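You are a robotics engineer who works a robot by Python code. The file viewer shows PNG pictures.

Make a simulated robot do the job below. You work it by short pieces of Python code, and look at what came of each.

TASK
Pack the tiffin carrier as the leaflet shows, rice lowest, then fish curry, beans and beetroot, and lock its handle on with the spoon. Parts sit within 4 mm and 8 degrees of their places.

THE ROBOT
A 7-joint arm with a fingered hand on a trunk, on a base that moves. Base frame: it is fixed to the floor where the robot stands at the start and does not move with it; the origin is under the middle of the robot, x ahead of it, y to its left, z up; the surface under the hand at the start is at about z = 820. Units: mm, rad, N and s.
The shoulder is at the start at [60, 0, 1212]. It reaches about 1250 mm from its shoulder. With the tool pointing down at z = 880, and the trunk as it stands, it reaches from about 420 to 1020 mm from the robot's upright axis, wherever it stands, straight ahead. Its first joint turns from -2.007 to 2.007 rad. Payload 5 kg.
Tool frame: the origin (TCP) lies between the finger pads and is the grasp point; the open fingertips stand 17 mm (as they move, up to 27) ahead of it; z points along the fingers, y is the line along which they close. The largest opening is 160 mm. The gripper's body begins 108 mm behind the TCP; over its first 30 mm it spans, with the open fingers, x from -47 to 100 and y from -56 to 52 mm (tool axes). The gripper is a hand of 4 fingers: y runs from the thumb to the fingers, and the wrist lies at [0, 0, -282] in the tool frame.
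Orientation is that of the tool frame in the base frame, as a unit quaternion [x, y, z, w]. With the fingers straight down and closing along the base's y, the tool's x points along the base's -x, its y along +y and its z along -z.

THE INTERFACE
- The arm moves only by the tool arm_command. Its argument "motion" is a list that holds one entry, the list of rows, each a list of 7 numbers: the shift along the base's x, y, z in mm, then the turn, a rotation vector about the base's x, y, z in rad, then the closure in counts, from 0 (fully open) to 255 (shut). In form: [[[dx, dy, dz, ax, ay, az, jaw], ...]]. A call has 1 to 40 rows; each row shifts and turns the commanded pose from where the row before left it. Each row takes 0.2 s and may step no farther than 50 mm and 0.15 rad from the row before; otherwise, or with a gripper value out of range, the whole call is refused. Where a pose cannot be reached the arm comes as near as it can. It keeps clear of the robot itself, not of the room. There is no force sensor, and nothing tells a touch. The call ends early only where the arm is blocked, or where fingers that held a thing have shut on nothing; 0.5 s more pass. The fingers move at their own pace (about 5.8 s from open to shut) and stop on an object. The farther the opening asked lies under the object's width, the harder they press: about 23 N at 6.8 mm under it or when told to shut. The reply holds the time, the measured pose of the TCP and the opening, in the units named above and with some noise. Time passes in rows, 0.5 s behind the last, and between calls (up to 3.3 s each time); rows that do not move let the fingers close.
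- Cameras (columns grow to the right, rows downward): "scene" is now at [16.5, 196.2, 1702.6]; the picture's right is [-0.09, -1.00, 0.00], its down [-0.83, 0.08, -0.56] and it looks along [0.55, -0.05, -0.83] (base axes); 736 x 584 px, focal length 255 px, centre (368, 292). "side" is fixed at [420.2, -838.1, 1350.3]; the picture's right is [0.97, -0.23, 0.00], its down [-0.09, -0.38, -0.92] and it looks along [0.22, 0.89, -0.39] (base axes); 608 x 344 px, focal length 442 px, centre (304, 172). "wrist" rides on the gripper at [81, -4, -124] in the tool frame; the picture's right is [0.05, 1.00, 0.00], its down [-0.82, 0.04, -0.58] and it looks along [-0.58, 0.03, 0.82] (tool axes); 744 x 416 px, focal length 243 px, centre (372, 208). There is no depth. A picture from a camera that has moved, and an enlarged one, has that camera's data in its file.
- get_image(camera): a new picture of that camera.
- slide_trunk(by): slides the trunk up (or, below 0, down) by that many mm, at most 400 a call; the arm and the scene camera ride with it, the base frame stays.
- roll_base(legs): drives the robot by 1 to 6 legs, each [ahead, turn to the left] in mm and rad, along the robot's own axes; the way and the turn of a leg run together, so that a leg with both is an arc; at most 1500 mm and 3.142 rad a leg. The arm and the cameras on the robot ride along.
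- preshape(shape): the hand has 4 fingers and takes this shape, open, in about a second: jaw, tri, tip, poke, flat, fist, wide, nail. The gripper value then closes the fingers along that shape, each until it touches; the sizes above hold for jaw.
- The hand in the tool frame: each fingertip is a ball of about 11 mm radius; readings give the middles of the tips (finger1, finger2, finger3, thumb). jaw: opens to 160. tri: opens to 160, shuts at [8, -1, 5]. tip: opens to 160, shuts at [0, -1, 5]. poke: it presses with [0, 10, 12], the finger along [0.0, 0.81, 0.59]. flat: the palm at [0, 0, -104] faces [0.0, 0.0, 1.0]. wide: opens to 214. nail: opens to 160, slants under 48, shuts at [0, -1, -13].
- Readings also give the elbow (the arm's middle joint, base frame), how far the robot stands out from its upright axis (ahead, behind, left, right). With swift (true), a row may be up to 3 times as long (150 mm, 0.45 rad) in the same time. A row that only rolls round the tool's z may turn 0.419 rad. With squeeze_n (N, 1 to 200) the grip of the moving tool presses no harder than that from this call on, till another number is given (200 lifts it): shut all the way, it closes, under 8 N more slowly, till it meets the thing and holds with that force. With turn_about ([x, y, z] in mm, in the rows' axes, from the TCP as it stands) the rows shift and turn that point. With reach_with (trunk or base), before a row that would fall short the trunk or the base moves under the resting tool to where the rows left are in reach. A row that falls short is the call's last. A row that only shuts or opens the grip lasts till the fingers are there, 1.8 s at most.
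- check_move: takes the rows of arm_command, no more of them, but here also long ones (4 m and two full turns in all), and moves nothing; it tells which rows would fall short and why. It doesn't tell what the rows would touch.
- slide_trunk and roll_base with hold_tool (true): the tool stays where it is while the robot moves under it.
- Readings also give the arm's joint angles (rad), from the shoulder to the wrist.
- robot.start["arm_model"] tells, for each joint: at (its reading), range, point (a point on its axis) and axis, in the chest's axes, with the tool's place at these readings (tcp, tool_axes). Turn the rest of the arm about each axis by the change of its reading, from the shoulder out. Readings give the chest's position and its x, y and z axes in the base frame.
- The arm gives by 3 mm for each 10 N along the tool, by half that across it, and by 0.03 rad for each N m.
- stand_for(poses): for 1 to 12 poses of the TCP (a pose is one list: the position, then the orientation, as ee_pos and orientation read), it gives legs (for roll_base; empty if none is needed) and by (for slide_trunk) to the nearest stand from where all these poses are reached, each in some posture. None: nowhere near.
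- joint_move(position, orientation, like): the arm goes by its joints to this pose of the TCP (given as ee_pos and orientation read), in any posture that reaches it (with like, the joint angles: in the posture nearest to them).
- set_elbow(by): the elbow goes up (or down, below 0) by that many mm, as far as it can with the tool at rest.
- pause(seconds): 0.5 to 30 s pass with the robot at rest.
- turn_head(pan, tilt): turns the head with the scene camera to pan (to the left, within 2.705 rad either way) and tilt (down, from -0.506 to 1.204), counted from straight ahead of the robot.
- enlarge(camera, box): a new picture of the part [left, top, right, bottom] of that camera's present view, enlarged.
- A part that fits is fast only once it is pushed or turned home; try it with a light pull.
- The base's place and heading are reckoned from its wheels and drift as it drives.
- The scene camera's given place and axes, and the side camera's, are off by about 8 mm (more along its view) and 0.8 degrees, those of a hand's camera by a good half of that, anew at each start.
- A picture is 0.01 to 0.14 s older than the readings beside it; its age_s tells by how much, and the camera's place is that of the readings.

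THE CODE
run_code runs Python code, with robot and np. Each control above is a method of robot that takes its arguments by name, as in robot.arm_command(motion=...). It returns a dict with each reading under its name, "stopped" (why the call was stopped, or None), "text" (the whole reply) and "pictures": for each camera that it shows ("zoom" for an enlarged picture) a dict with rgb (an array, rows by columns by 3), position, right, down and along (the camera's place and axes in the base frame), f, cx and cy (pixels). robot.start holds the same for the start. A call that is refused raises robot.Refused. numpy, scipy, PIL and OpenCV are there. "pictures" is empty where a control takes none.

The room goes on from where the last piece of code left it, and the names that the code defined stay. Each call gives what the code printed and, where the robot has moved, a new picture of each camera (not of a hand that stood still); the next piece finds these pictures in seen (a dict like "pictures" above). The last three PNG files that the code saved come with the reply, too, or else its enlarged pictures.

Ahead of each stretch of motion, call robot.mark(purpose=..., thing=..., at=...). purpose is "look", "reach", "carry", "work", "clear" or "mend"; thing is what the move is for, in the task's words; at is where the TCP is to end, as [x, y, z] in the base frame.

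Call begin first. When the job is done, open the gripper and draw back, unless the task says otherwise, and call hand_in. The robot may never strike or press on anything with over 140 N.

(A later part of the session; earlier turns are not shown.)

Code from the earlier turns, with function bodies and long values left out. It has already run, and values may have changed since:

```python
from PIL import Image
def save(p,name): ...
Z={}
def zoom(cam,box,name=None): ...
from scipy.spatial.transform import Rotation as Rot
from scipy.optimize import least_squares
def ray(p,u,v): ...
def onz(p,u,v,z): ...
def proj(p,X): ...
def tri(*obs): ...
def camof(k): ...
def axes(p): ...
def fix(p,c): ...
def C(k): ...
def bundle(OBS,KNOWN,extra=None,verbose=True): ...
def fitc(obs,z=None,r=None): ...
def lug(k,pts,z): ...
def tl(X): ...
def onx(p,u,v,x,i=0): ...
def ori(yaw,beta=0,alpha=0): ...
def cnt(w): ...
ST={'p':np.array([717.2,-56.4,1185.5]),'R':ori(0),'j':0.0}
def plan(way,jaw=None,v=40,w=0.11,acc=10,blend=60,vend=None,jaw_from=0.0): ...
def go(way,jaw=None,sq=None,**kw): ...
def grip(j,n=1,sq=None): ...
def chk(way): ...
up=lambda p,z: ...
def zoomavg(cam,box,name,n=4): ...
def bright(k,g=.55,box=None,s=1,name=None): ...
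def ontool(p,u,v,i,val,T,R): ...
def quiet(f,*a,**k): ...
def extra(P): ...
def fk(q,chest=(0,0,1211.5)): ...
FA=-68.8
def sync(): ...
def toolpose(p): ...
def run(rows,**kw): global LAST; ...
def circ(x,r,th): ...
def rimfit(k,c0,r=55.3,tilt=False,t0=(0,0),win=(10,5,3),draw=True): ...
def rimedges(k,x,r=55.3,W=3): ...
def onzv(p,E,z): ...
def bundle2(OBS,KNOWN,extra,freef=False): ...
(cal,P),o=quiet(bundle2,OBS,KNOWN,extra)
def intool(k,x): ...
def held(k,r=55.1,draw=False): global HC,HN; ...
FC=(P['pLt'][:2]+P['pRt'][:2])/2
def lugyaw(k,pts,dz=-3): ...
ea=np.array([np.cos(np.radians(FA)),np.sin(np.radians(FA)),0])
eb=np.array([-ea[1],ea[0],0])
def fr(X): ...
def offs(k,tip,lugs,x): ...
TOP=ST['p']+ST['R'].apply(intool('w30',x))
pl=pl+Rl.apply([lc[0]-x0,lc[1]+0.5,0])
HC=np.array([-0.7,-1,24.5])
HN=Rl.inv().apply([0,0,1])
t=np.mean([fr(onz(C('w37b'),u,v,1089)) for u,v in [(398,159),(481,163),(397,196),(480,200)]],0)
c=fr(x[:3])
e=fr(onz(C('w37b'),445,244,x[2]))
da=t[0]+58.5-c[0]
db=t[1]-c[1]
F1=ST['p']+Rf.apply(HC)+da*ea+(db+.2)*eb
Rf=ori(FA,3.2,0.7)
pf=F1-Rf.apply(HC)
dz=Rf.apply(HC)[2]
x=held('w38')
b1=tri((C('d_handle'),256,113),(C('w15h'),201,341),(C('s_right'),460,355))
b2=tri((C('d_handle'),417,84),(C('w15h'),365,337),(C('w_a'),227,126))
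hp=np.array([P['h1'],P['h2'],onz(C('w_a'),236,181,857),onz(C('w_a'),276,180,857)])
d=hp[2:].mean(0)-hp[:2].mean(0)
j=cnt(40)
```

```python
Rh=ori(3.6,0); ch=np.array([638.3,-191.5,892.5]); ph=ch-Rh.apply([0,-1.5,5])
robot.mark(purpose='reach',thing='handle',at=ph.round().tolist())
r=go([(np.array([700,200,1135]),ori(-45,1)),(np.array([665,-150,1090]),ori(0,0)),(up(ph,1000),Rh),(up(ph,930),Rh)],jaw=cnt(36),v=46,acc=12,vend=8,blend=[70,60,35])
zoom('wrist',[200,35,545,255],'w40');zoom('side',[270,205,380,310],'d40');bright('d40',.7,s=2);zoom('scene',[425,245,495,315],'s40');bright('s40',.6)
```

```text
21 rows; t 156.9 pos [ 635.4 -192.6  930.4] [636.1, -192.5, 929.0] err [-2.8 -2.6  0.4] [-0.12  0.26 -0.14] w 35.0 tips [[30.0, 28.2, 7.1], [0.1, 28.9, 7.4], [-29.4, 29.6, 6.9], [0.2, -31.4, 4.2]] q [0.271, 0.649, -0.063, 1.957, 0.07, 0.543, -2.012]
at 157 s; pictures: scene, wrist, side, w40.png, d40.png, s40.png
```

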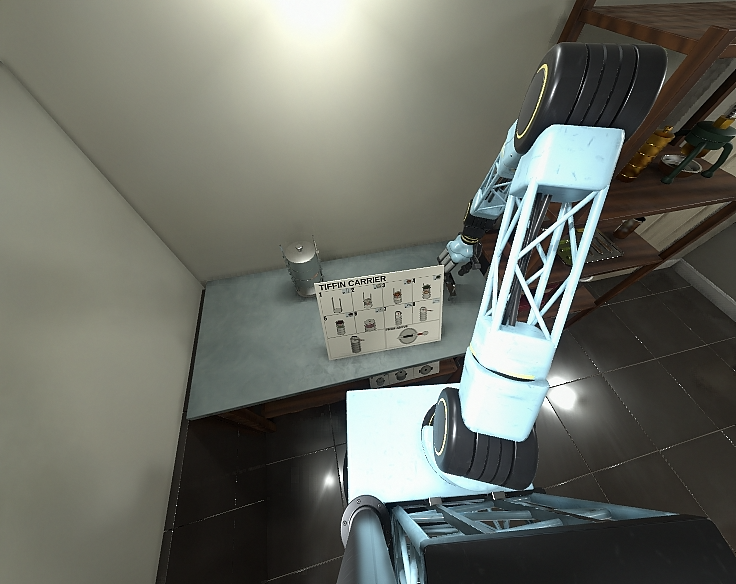

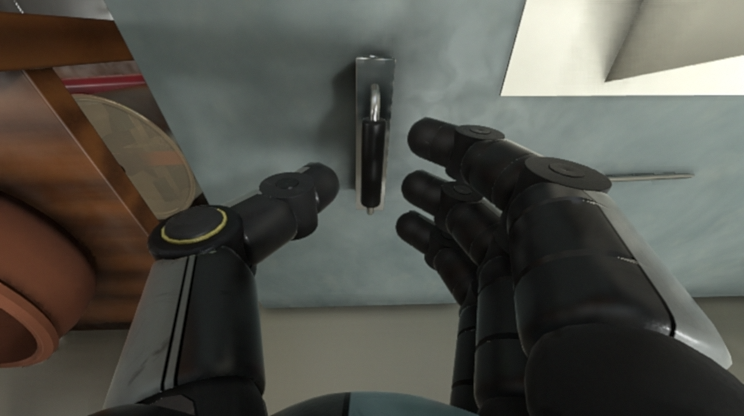

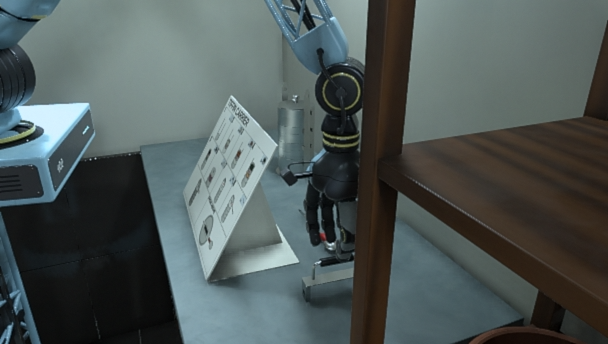

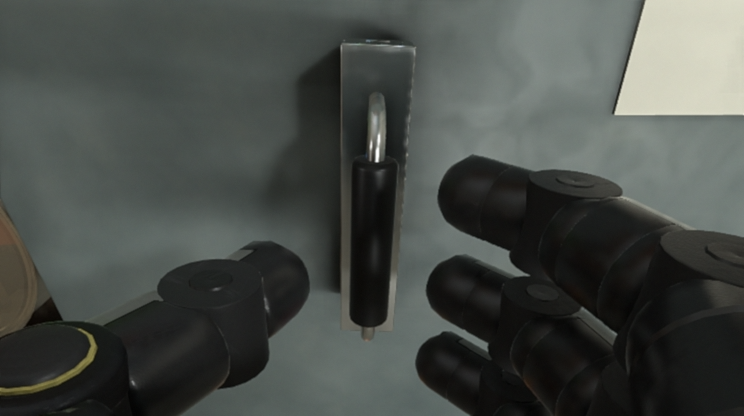

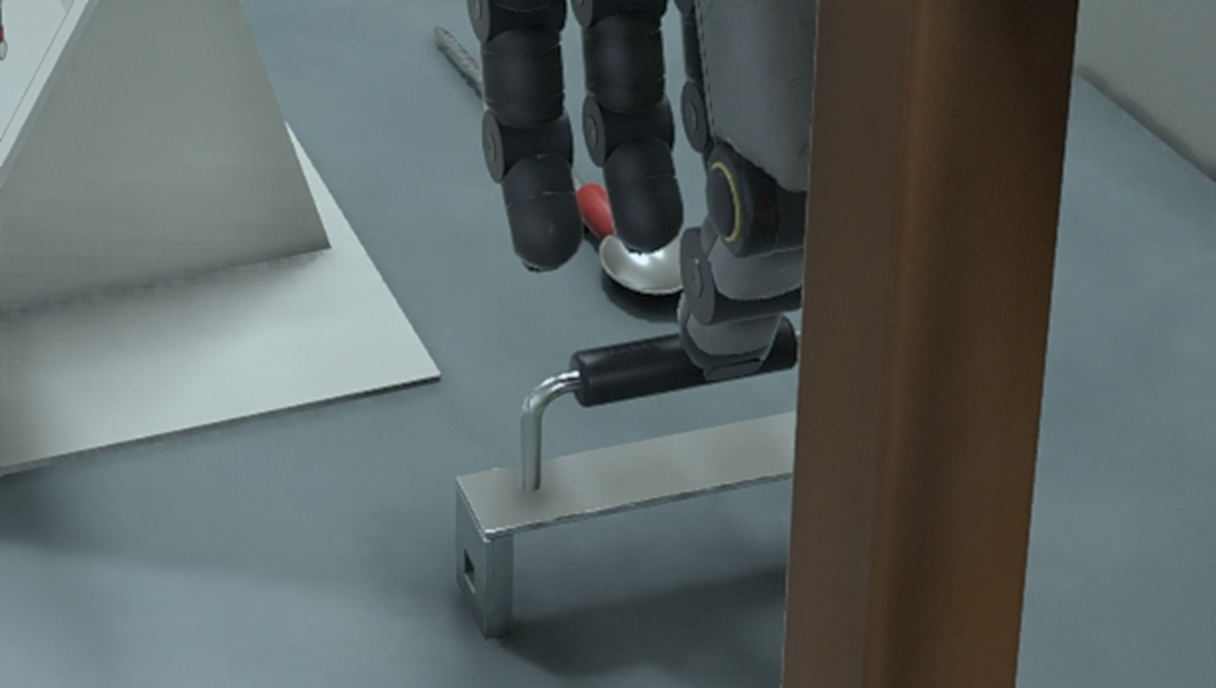

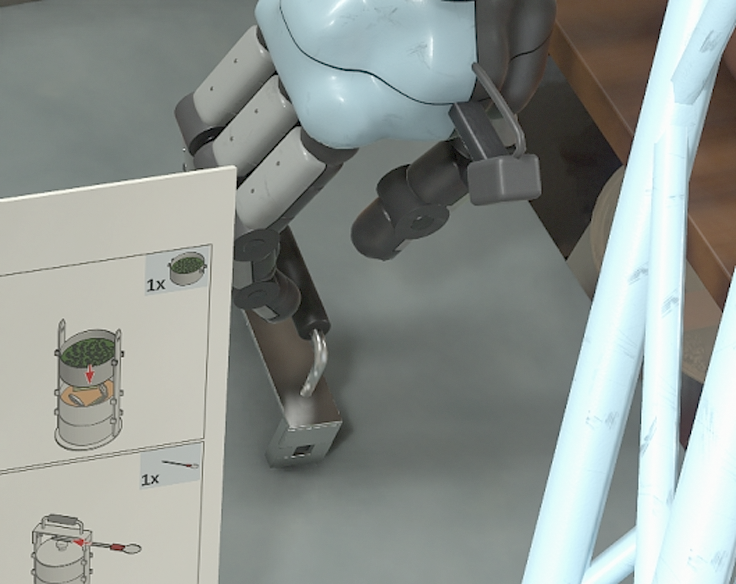

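```python
zoom('wrist',[312,40,436,110],'w40a');zoom('wrist',[312,165,436,235],'w40b');bright('w40a',.7);bright('w40b',.6)
T,R=toolpose(Z['w40'])
for z in (72,73,74):
    X=np.array([ontool(C('w40'),u,v,2,z,T,R) for u,v in [(341,44),(416,47),(341,329),(392,331)]]);d=X[:2].mean(0)-X[2:].mean(0);print(z,X.mean(0),np.linalg.norm(d),np.degrees(np.arctan2(d[1],d[0])),X[1,1]-X[0,1],X[3,1]-X[2,1])
print([ontool(C('w40'),u,v,2,37.7,T,R) for u,v in [(352,163),(398,165),(350,318),(388,320)]])
print(tri((C('w40'),375,164),(C('d40'),577/2,380/2)),tri((C('w40'),341,44),(C('d40'),485/2,534/2)),tri((C('w40'),416,47),(C('d40'),456/2,478/2)),tri((C('w40'),482,193),(C('d40'),546/2,232/2)),T)
```

```text
72 [-1.7    0.025 72.   ] 124.8122690283291 -0.8033737427293286 26.9 26.2
73 [-2.075  0.05  73.   ] 125.46151800452601 -0.7763799412145547 27.0 26.4
74 [-2.45  0.05 74.  ] 126.11284629251692 -0.8178064971689669 27.1 26.5
[array([28.6, -8.2, 37.7]), array([28.8,  7.3, 37.7]), array([-34.1,  -7.1,  37.7]), array([-34.2,   8.7,  37.7])]
(array([ 605.7, -194.8,  893.5]), [0.7, 0.7]) (array([ 575.4, -210.6,  858.8]), [0.2, 0.2]) (array([ 573.4, -183.8,  858.2]), [0.1, 0.1]) (array([ 603.4, -164.9,  922.7]), [0.3, 0.3]) [ 635.43  -192.566  930.414]
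at 157 s; pictures: w40a.png, w40b.png
```

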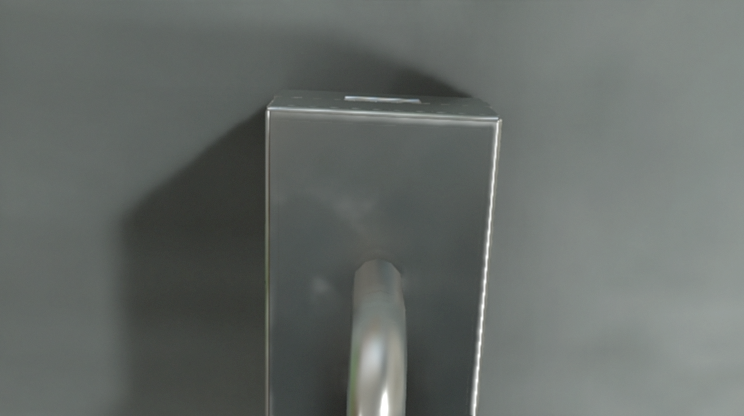

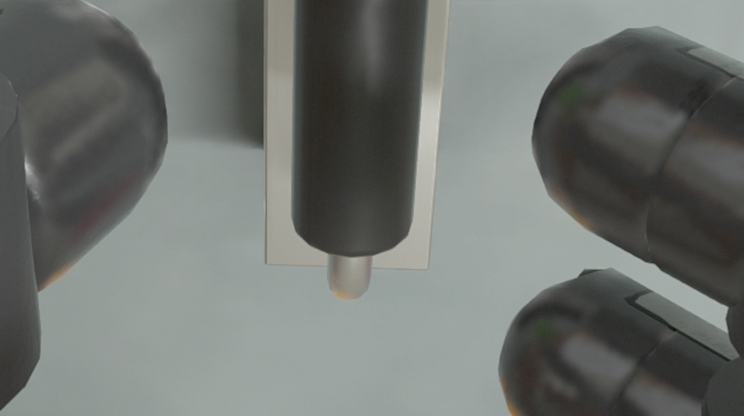

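```python
ph=ST['p']+Rh.apply([-2.3,1.6,31.9]);Rh=ori(4.2,0)
robot.mark(purpose='reach',thing='handle',at=ph.round().tolist())
r=run(plan([(ph,Rh)],v=14,acc=7,vend=5)+[[0,0,0,0,0,0,cnt(4)]],squeeze_n=15)
robot.mark(purpose='carry',thing='handle',at=[691,395,1132])
r=go([(ph+[0,0,12],Rh)],v=6,acc=4,vend=8)
zoom('wrist',[200,35,545,275],'w41');zoom('side',[280,225,360,305],'d41');bright('d41',.7,s=2);zoom('scene',[425,245,495,315],'s41');bright('s41',.6)
```

```text
6 rows; t 160.0 pos [ 638.1 -191.5  897. ] [639.4, -189.4, 894.9] err [-2.3 -3.2 -1.1] [-0.15  0.23 -0.21] w 11.2 tips [[30.0, 15.8, 5.5], [0.0, 15.3, 6.2], [-30.5, 14.9, 6.3], [0.0, -19.0, 3.9]] q [0.276, 0.707, -0.051, 1.951, 0.066, 0.49, -2.012]
3 rows; t 161.6 pos [ 636.8 -190.3  909.5] [637.4, -188.1, 907.2] err [-3.6 -2.1 -0.6] [-0.11  0.31 -0.22] w 11.2 tips [[30.0, 15.8, 5.5], [0.0, 15.3, 6.2], [-30.5, 14.9, 6.3], [0.0, -19.0, 3.9]] q [0.267, 0.682, -0.061, 1.955, 0.073, 0.51, -2.019]
at 162 s; pictures: scene, wrist, side, w41.png, d41.png, s41.png
```

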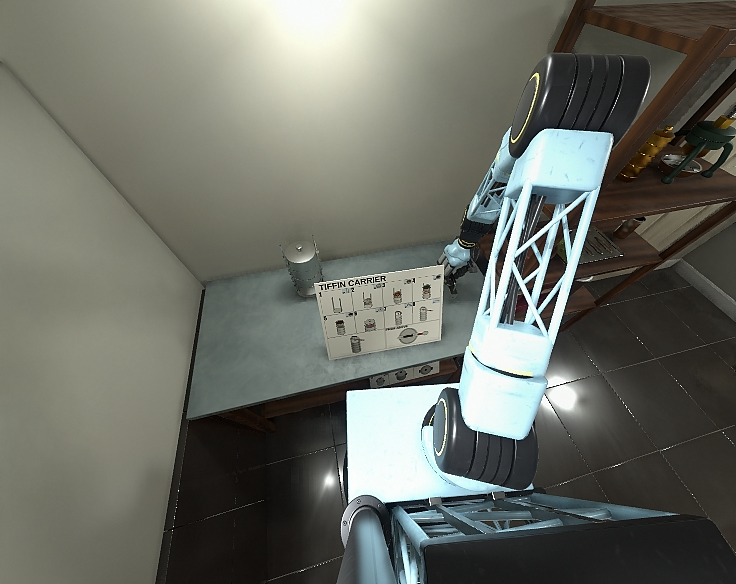

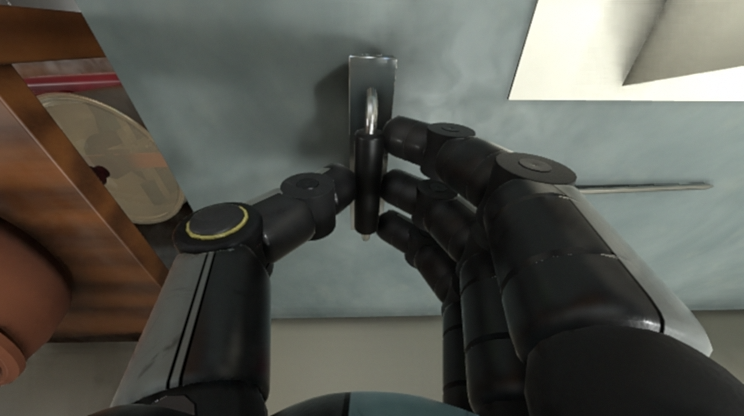

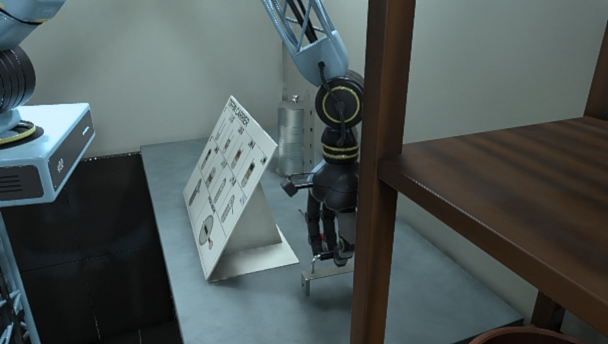

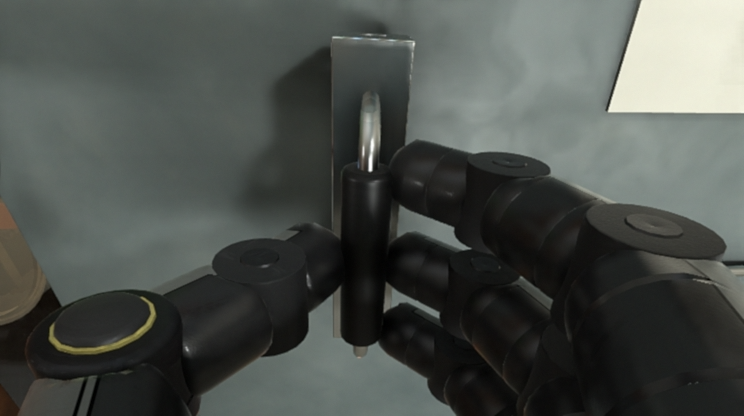

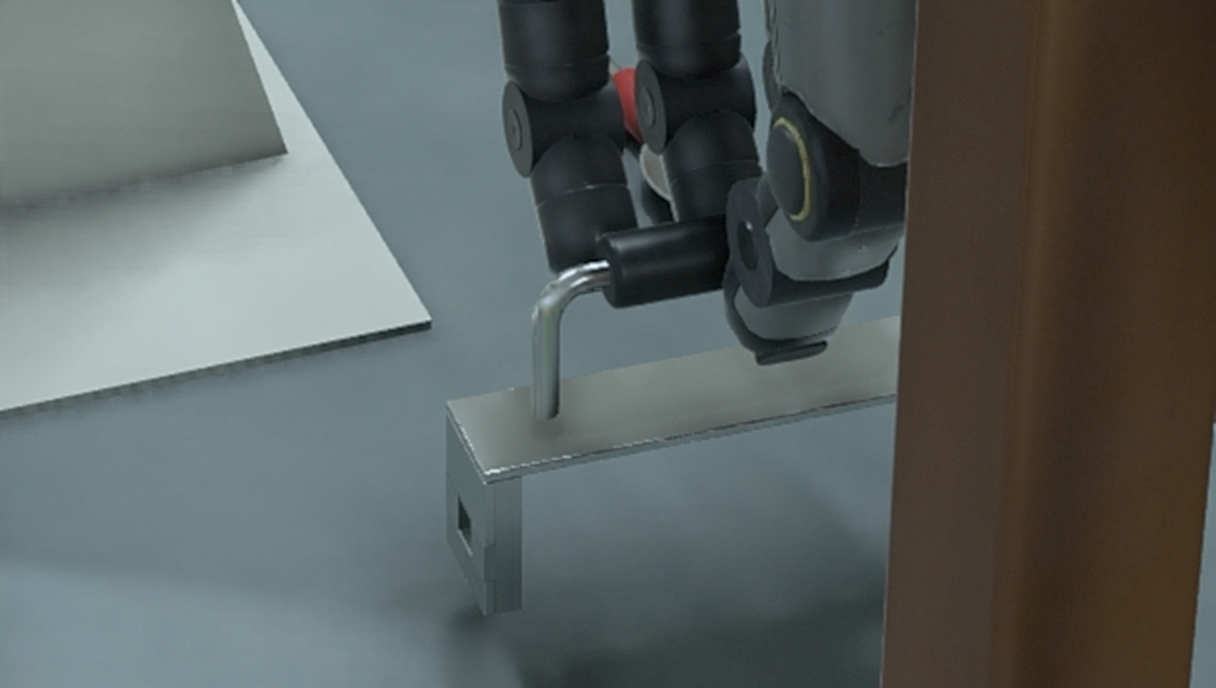

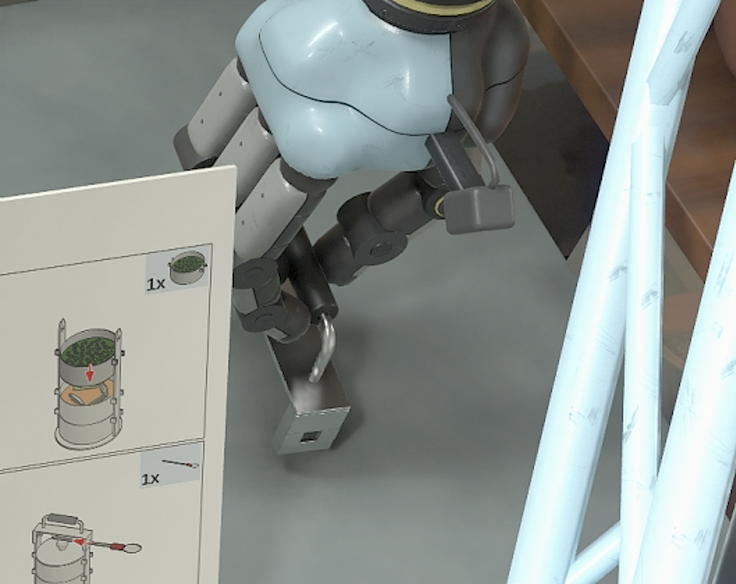

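```python
zoom('wrist',[312,35,436,105],'w41a');zoom('wrist',[312,180,436,250],'w41b');zoom('wrist',[312,100,436,170],'w41c');bright('w41a',.7);bright('w41b',.6);bright('w41c',.5)
```

```text
at 162 s; pictures: w41a.png, w41b.png, w41c.png
```

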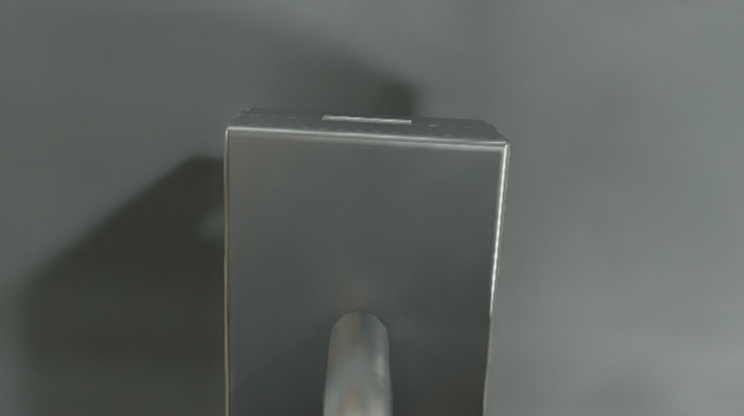

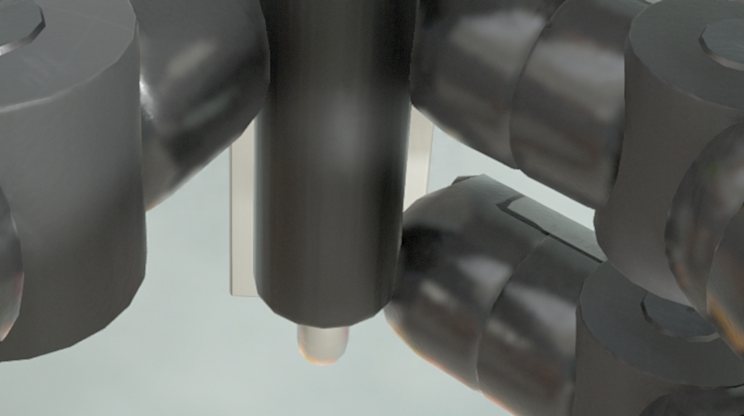

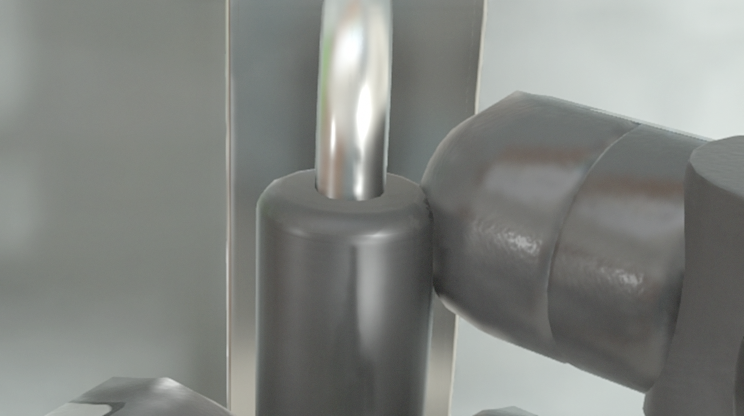

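```python
def toolcam(k):
    T,R=toolpose(Z[k]);c=dict(C(k));c['position']=R.inv().apply(c['position']-T)
    for a in ['right','down','along']: c[a]=R.inv().apply(c[a])
    return c
def pnp(obs,x0,cam=toolcam):
    cs={k:cam(k) for k,_,_ in obs}
    def res(x):
        R=Rot.from_rotvec(np.radians(x[3:]));o=[]
        for k,X,uv in obs:
            e=proj(cs[k],x[:3]+R.apply(X))
            o+=[e[i]-uv[i] for i in range(2) if uv[i] is not None]
        return o
    s=least_squares(res,x0);print('pose',s.x.round(2),'res',s.fun.round(1));return s.x
L,W=62.4,13.3
h0=pnp([('w40a',[L,-W,0],(266,108)),('w40a',[L,W,0],(502,119)),('w40a',[L,-W,37.5],(280,89)),('w40a',[L,W,37.5],(479,98)),('w40b',[-L,-W,0],(265,263)),('w40b',[-L,W,0],(429,269)),('w40b',[-31,0,-35],(353,None)),('w40',[31.4,0,-35],(375.5,None))],[0,0,72,0,0,0])
h=pnp([('w41a',[L,-W,0],(226,127)),('w41a',[L,W,0],(509,143)),('w41a',[L,-W,37.5],(251,107)),('w41a',[L,W,37.5],(481,120)),('w41b',[-L,-W,0],(230,295)),('w41b',[-30,0,-35],(326,None)),('w41c',[31.4,0,-35],(349,None))],[0,0,40,0,0,0])
```

```text
pose [-1.67  0.13 71.37  0.14  0.12 -0.86] res [ 0.6  0.3 -1.  -0.1  1.1 -0.4 -0.5 -0.3  0.2  0.7 -0.6 -0.2  0.3  0.2]
pose [ 0.9  -2.54 37.94 -0.04 -0.09 -0.37] res [-1.3 -0.1  0.  -0.2 -0.4  0.3  1.1  0.4  0.  -0.5 -0.4  0.9]
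at 162 s; pictures: none, as the robot has not moved
```

```python
xl=rimfit('w39',[*FC,1033],r=55.1,draw=False,win=(12,5,3))
tn=np.mean([onz(C('w39'),u,v,1089) for u,v in [(364,75),(391,76),(364,87),(391,88)]],0);tf=np.mean([onz(C('w39'),u,v,1089) for u,v in [(351,383),(369,383),(351,388),(369,388)]],0)
print(fr(xl[:3]),fr(tn),fr(tf),np.degrees(np.arctan2(*(tf-tn)[[1,0]])))
Rf=ori(FA-0.37,0); pf=np.array([*FC,0])-0.1*ea+0.1*eb-Rf.apply(h[:3])
r=go([(ph+[10,0,130],ori(0,0)),(np.array([705,0,1170]),ori(-25,0)),(np.array([708,230,1192]),ori(-58,0)),(up(pf,1190),Rf),(up(pf,1171),Rf)],v=36,w=.09,acc=6,vend=4,blend=[60,90,60,15])
zoom('wrist',[230,25,520,265],'w42');zoom('side',[262,50,334,98],'d42');bright('d42',.7,s=2);zoom('scene',[265,200,335,270],'s42');bright('s42',.7,s=1.5)
```

```text
w39 rim [ 688.4   394.36 1034.06] tilt deg [0. 0.] mad 0.29 144
[  -0.5   -1.9 1034.1] [ -59.2   -2.2 1089. ] [  57.1   -2.4 1089. ] -68.89836058581726
29 rows; t 167.7 pos [ 692.   394.5 1169.8] [691.2, 393.1, 1168.7] err [-1.1 -0.2 -1.2] [0.37 0.13 0.17] w 11.2 tips [[30.0, 15.8, 5.5], [0.0, 15.3, 6.2], [-30.5, 14.9, 6.3], [0.0, -19.0, 3.9]] q [-0.691, 0.583, -0.204, 1.433, 0.131, 1.136, 0.098]
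at 168 s; pictures: scene, wrist, side, w42.png, d42.png, s42.png
```

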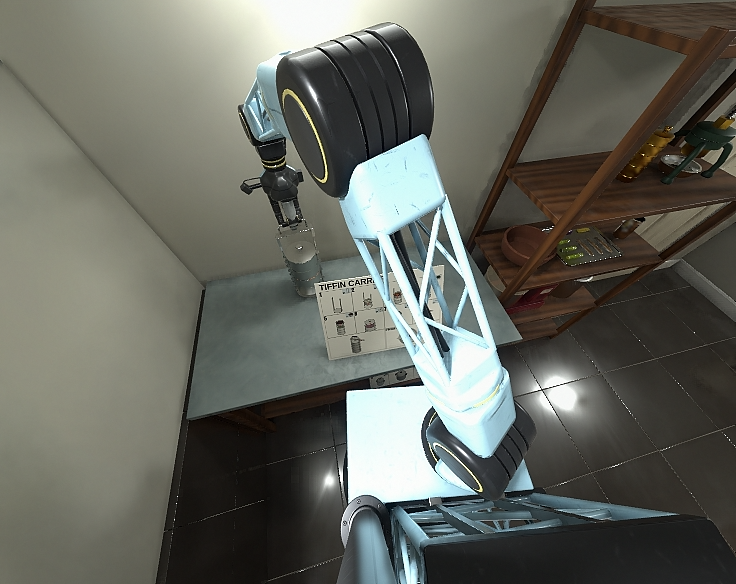

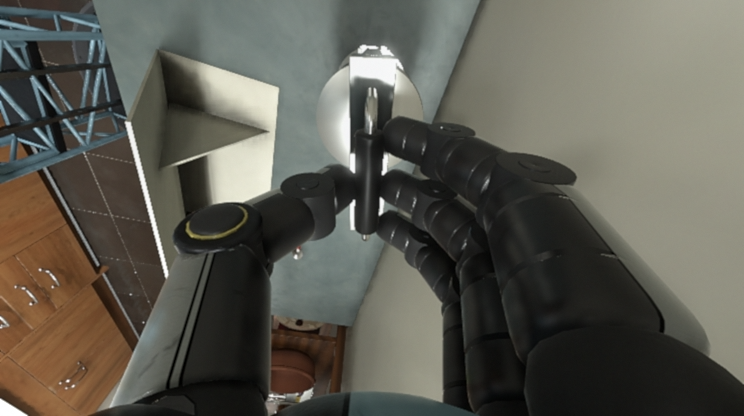

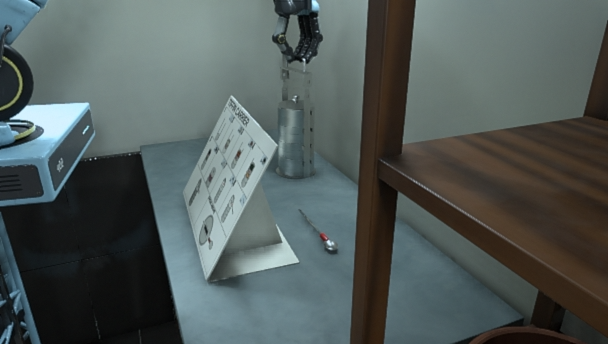

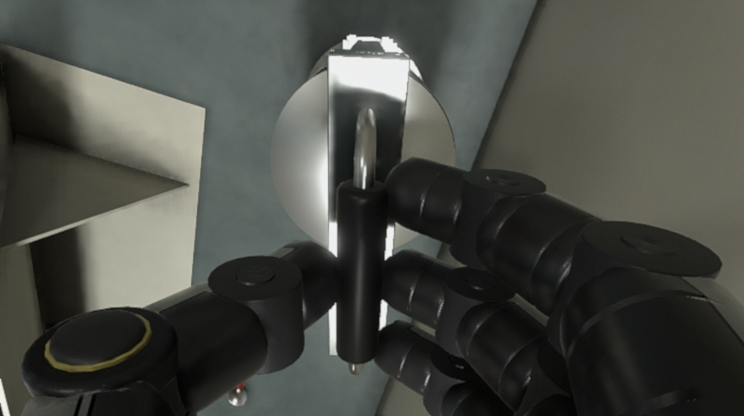

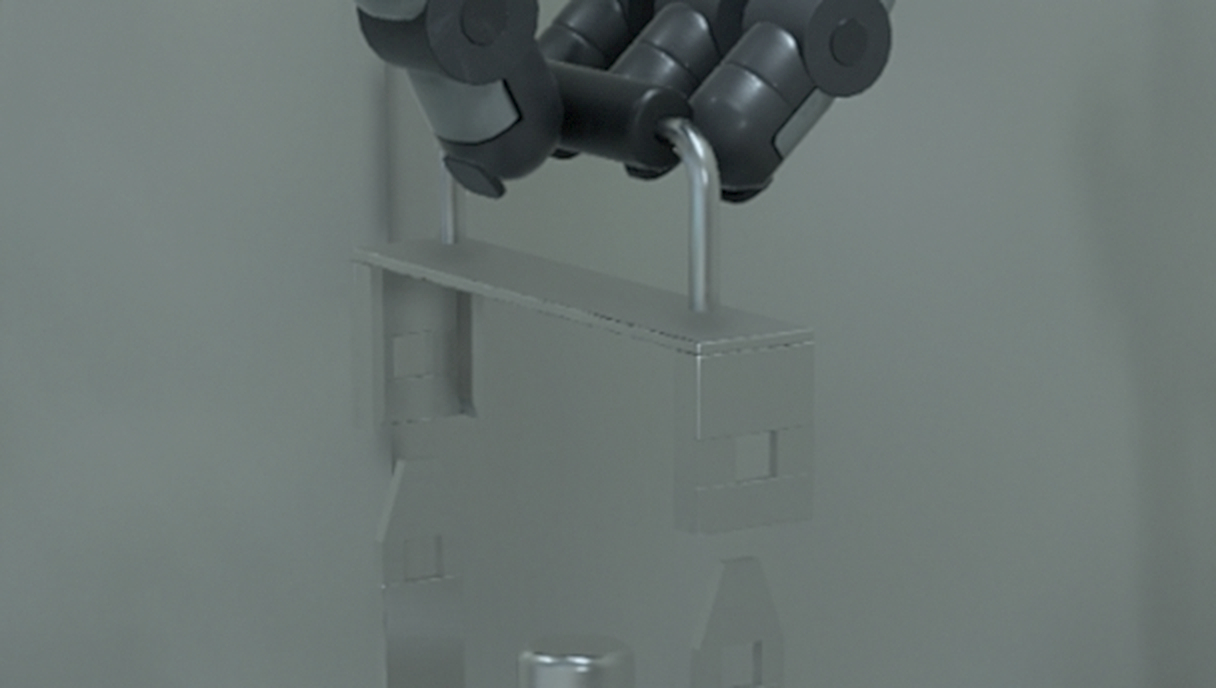

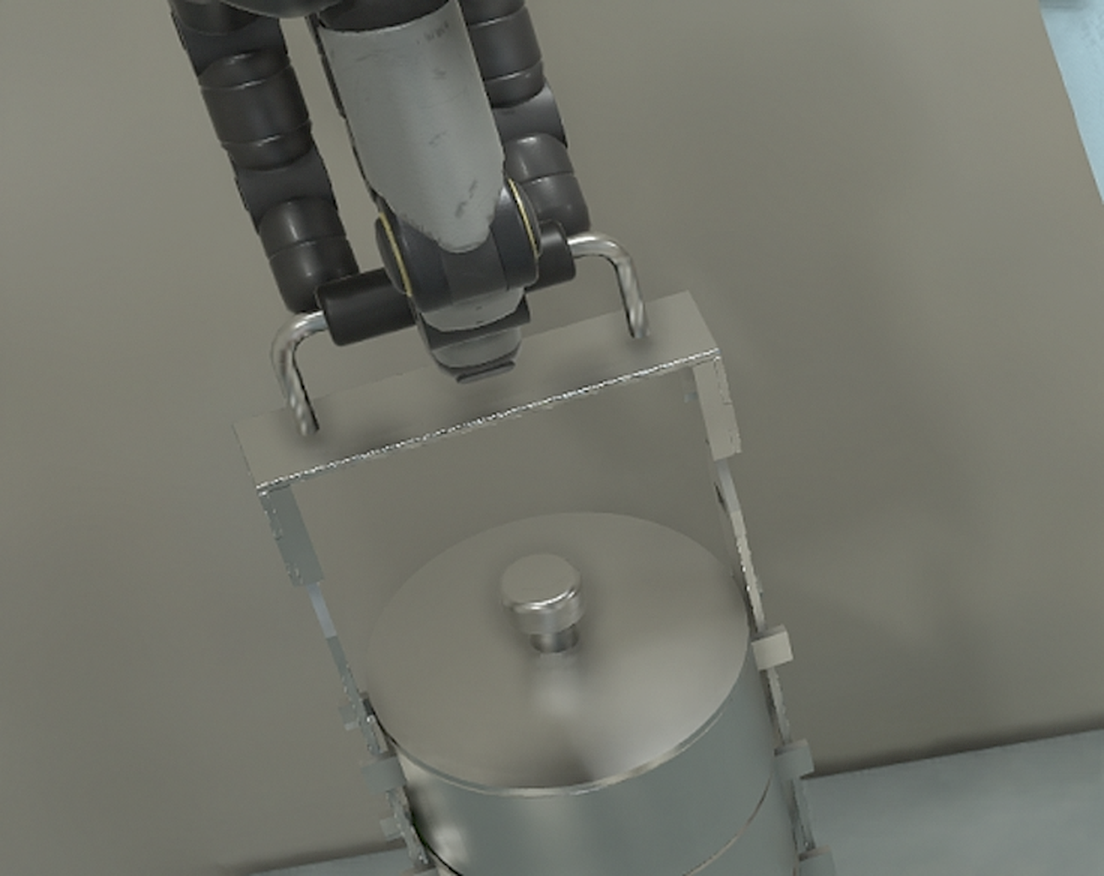

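```python
def stretch(k,box,s,name,lo=1,hi=99.5):
    a=Z[k]['rgb'][box[1]:box[3],box[0]:box[2]].astype(float);l,h_=np.percentile(a,[lo,hi]);a=np.clip((a-l)/(h_-l),0,1)*255
    Image.fromarray(a.astype('uint8')).resize((int(a.shape[1]*s),int(a.shape[0]*s)),Image.BICUBIC).save(name+'.png')
zoomavg('side',[262,50,334,98],'d42',n=3);stretch('d42',(160,110,420,344),4,'a',5,97)
stretch('s42',(140,180,540,480),3,'b',3,98)
zoom('wrist',[312,30,436,100],'w42a');bright('w42a',.8,s=1.5)
xl=rimfit('w42',[*FC,1034],r=55.1,draw=False,win=(8,4,3));print(fr(xl[:3]));T,R=toolpose(Z['w42']);print('handle bottom',fr(T+R.apply(h[:3]+[0,0,37.5])))
for n,a,b in [('Ln',(258,489),(353,250)),('Rn',(719,351),(699,344)),('Rf',(690,290),(813,330)),('postR',(722,460),(738,559)),('postL',(312,587),(416,459))]:
    X,e=tri((C('s42'),a[0]/1.5,a[1]/1.5),(C('d42'),b[0]/2,b[1]/2));print(n,fr(X),e)
```

```text
w42 rim [ 689.45  394.82 1033.96] tilt deg [0. 0.] mad 0.36 129
[  -0.6   -0.8 1034. ]
handle bottom [  -0.8   -1.  1094.4]
Ln [ -60.6  -14.1 1131.6] [0.1, 0.1]
Rn [  64.   -14.4 1131.9] [0.1, 0.1]
Rf [  64.4   11.8 1132. ] [0.3, 0.3]
postR [  60.2   -4.1 1087.8] [1.7, 1.7]
postL [ -56.6   -3.9 1087.3] [1.8, 1.8]
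at 168 s; pictures: a.png, b.png, w42a.png
```

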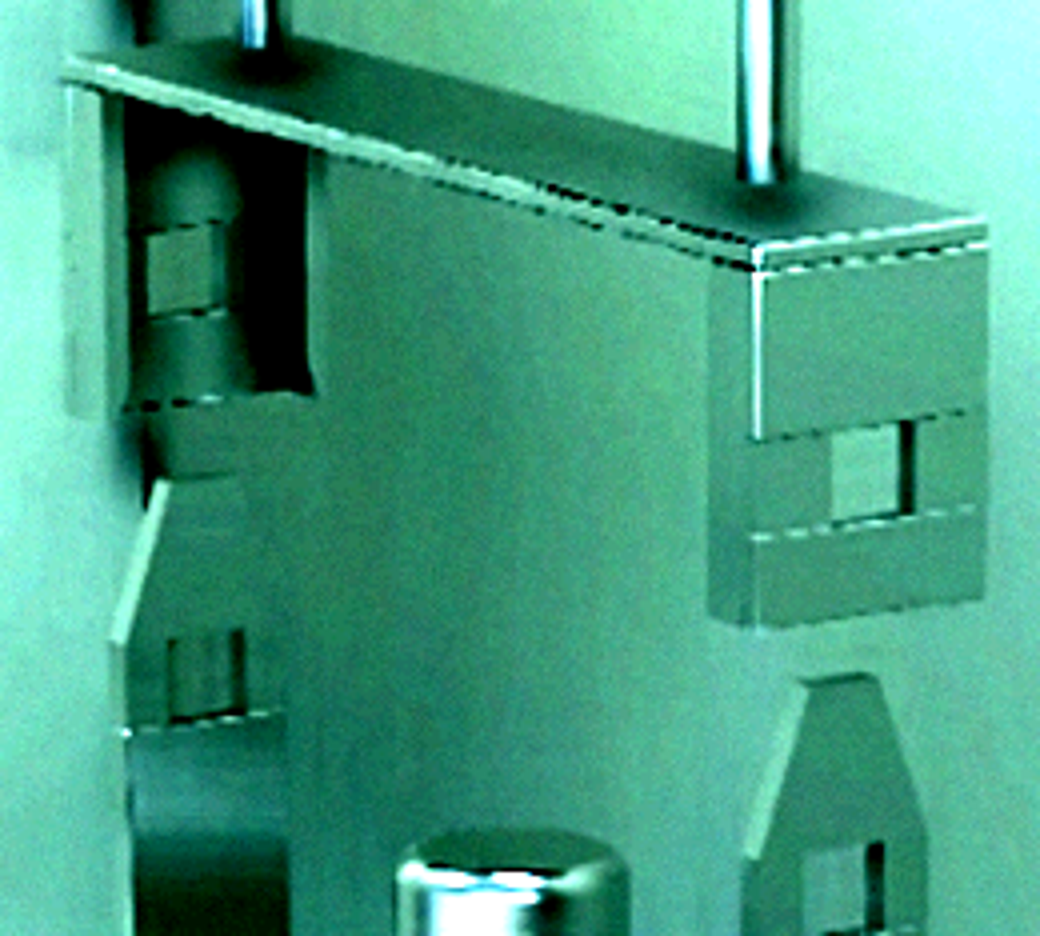

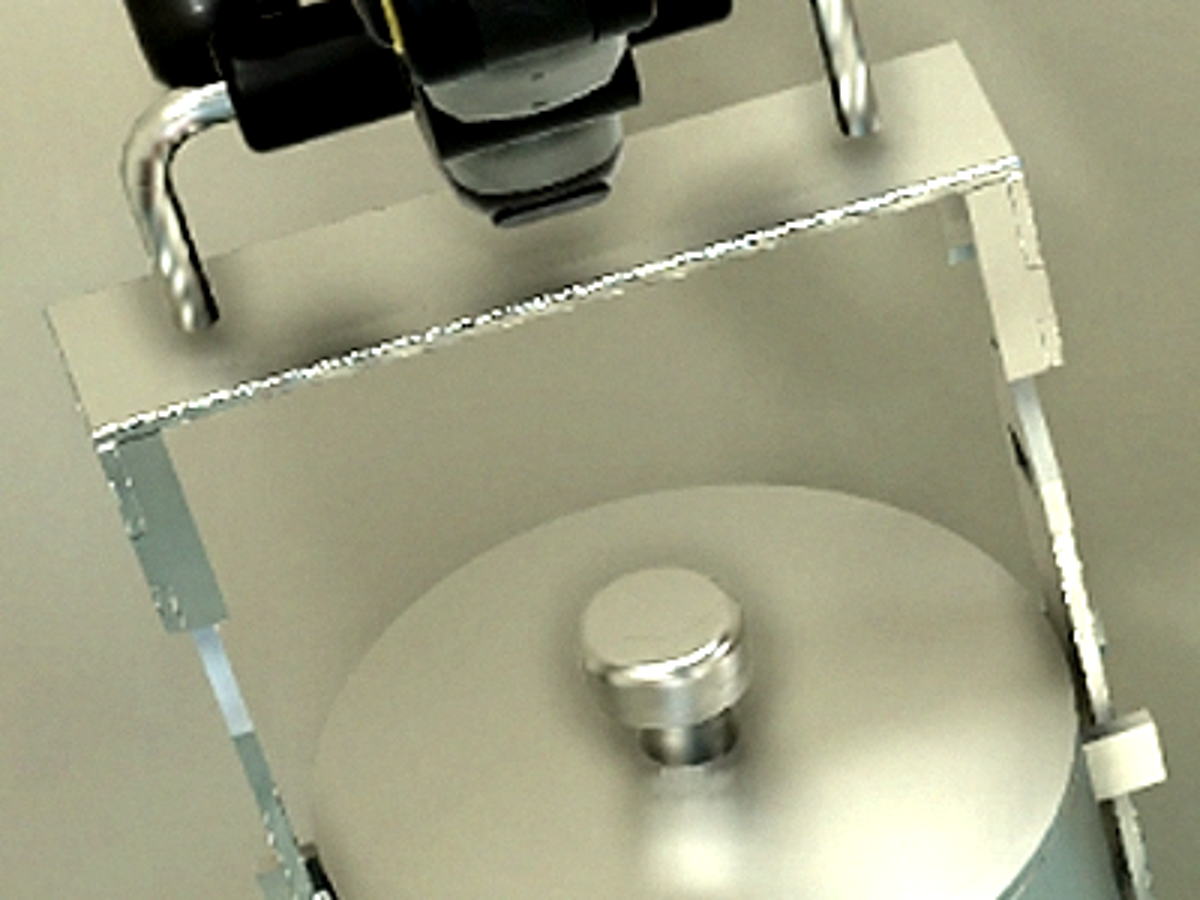

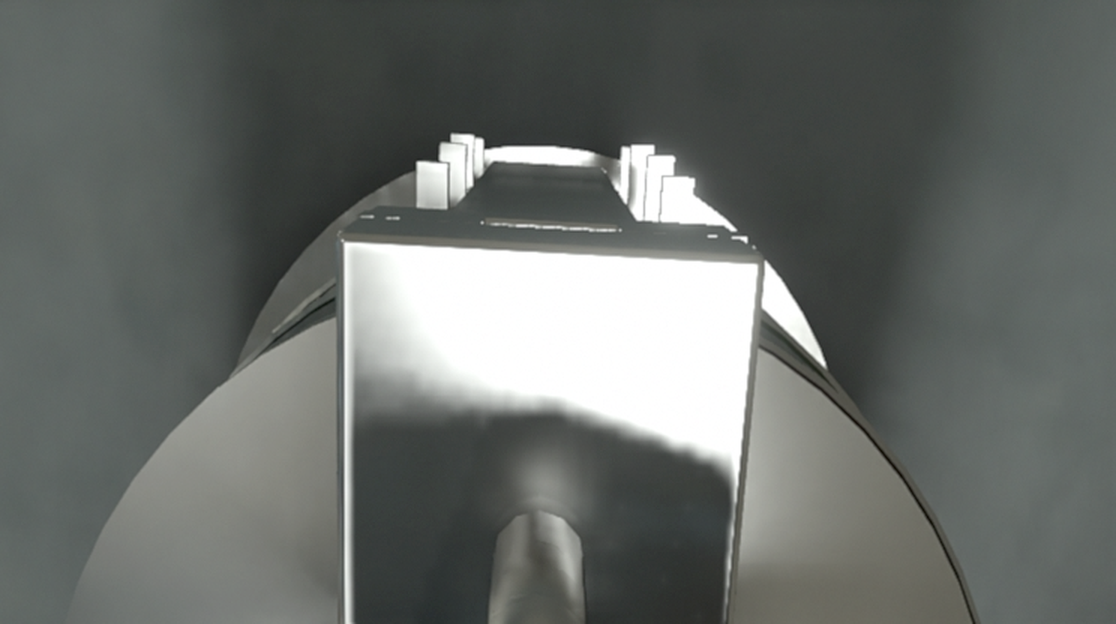

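```python
hc=ST['p']+Rf.apply(h[:3])-0.7*eb-0.1*ea
Rf=ori(FA-0.75,0);pf=hc-Rf.apply(h[:3])
r=go([(up(pf,1168.5),Rf),(up(pf,1130),Rf)],v=6,acc=2,vend=2,blend=2)
zoom('wrist',[312,30,436,100],'w43a');bright('w43a',.8);zoomavg('side',[262,62,334,110],'d43',n=3);bright('d43',.7,s=2);zoom('scene',[265,205,335,275],'s43');bright('s43',.7,s=1.5)
```

```text
10 rows; t 170.0 pos [ 689.7  392.4 1130.1] [691.2, 394.0, 1129.0] err [-2.8 -2.2  0.1] [ 0.33  0.14 -0.04] w 11.2 tips [[30.0, 15.8, 5.5], [0.0, 15.3, 6.2], [-30.5, 14.9, 6.3], [0.0, -19.0, 3.9]] q [-0.688, 0.613, -0.197, 1.478, 0.138, 1.063, 0.101]
at 170 s; pictures: scene, wrist, side, w43a.png, d43.png, s43.png
```

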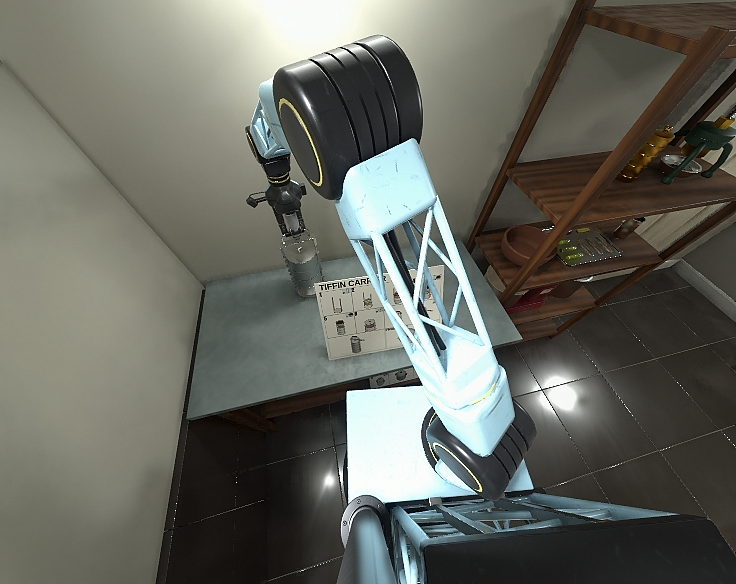

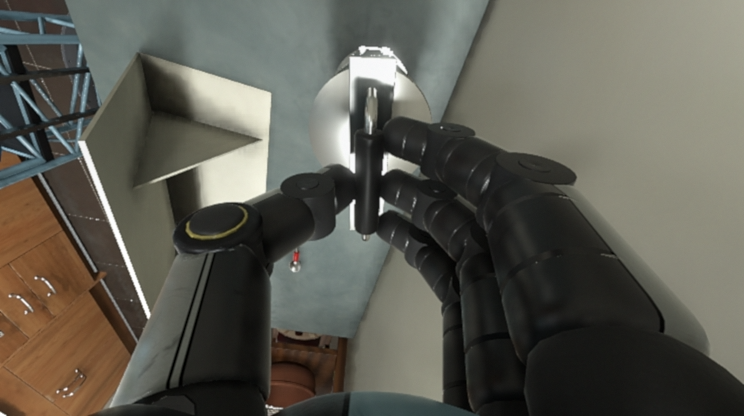

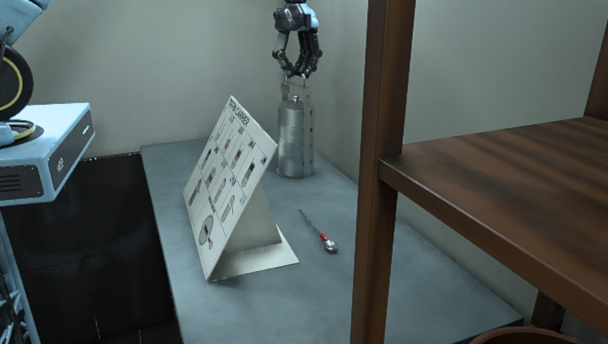

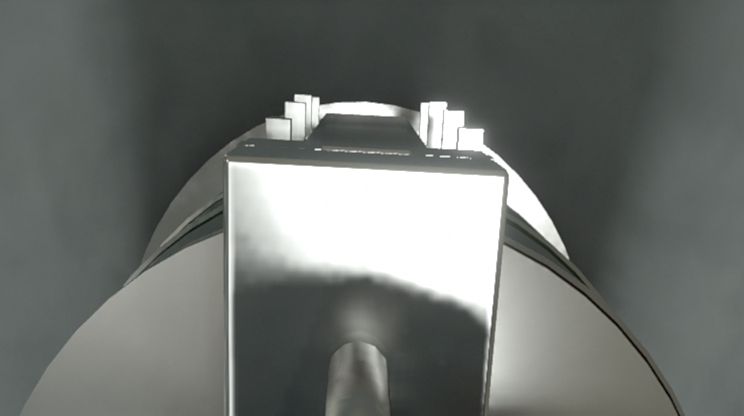

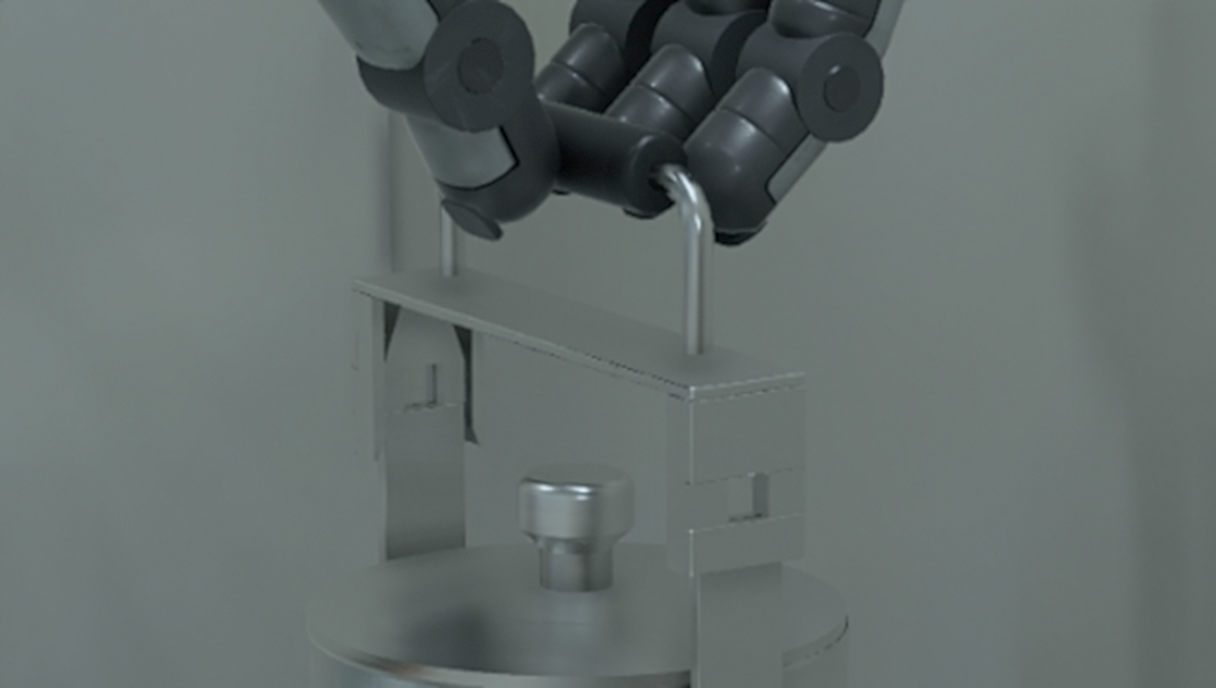

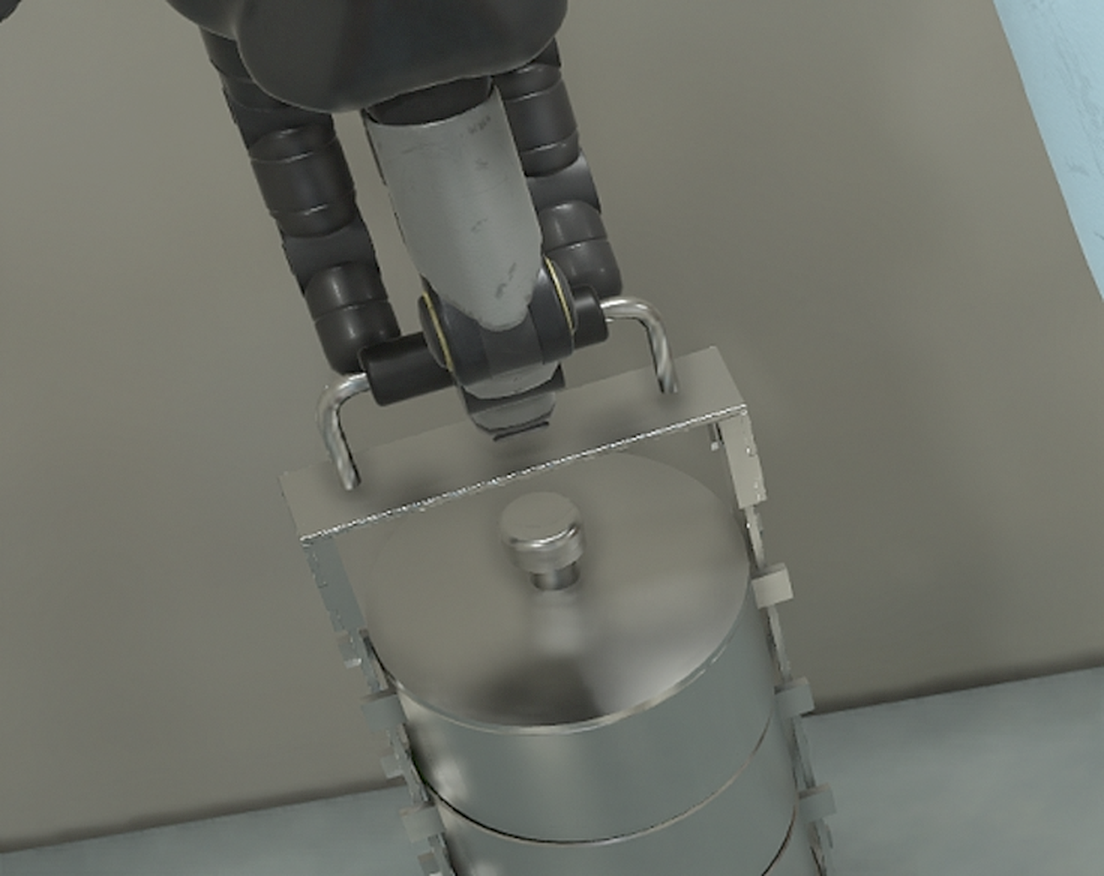

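```python
r=run([[0,0,-1.5,0,0,0,ST['j']]])
robot.mark(purpose='clear',thing='handle',at=up(pf,1172).round().tolist())
j=cnt(42);ST['j']=j
r=run([[0,0,0,0,0,0,j]]+plan([(up(pf,1172),Rf)],v=24,acc=7,vend=16))
zoomavg('side',[262,62,334,110],'d44',n=3);bright('d44',.7,s=2);zoom('scene',[265,205,335,275],'s44');zoom('wrist',[230,25,520,265],'w44')
us=(P['sptip']-P['spred']);SL=np.linalg.norm(us);us/=SL;print(SL,us)
Rs=ori(99-180+11,2.5);cs=P['spred']-23.8*us+[1.5,1.0,0];ps=cs-Rs.apply([0,-2,10]);print(ps)
robot.mark(purpose='reach',thing='spoon',at=ps.round().tolist())
r=go([(np.array([715,240,1180]),ori(-70,1)),(up(ps,1010)+[12,0,0],Rs),(up(ps,872),Rs)],v=44,acc=12,vend=7,blend=[70,70])
zoom('wrist',[230,25,520,265],'w45');zoom('side',[285,195,365,265],'d45');bright('d45',.7,s=2)
```

```text
1 rows; t 170.4 pos [ 689.5  392.7 1129.9] [691.1, 394.3, 1128.8] err [-2.9 -1.9  1.4] [ 0.33  0.1  -0.03] w 11.3 tips [[30.2, 13.4, 6.3], [0.0, 15.3, 6.2], [-30.5, 14.9, 6.3], [0.0, -19.0, 3.9]] q [-0.688, 0.614, -0.197, 1.477, 0.138, 1.061, 0.101]
6 rows; t 173.3 pos [ 689.1  394.  1171.7] [688.3, 393.9, 1169.7] err [-3.4 -0.6 -0.3] [-0.11  0.05 -0.1 ] w 41.2 tips [[30.2, 32.0, 7.3], [-0.3, 30.7, 6.7], [-29.4, 30.8, 6.8], [0.0, -34.0, 4.5]] q [-0.707, 0.581, -0.225, 1.436, 0.134, 1.14, 0.105]
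142.94645361871082 [-0.156  0.987 -0.032]
[669.176 -20.169 839.108]
19 rows; t 177.4 pos [668.1 -20.3 872. ] [667.4, -19.8, 870.8] err [-1.1 -0.2 -0. ] [-0.07 -0.01  0.01] w 41.2 tips [[30.2, 32.0, 7.3], [-0.3, 30.7, 6.7], [-29.4, 30.8, 6.8], [0.0, -34.0, 4.5]] q [-0.08, 0.74, -0.15, 1.983, 0.307, 0.4, -0.66]
at 177 s; pictures: scene, wrist, side, w44.png, w45.png, d45.png
```

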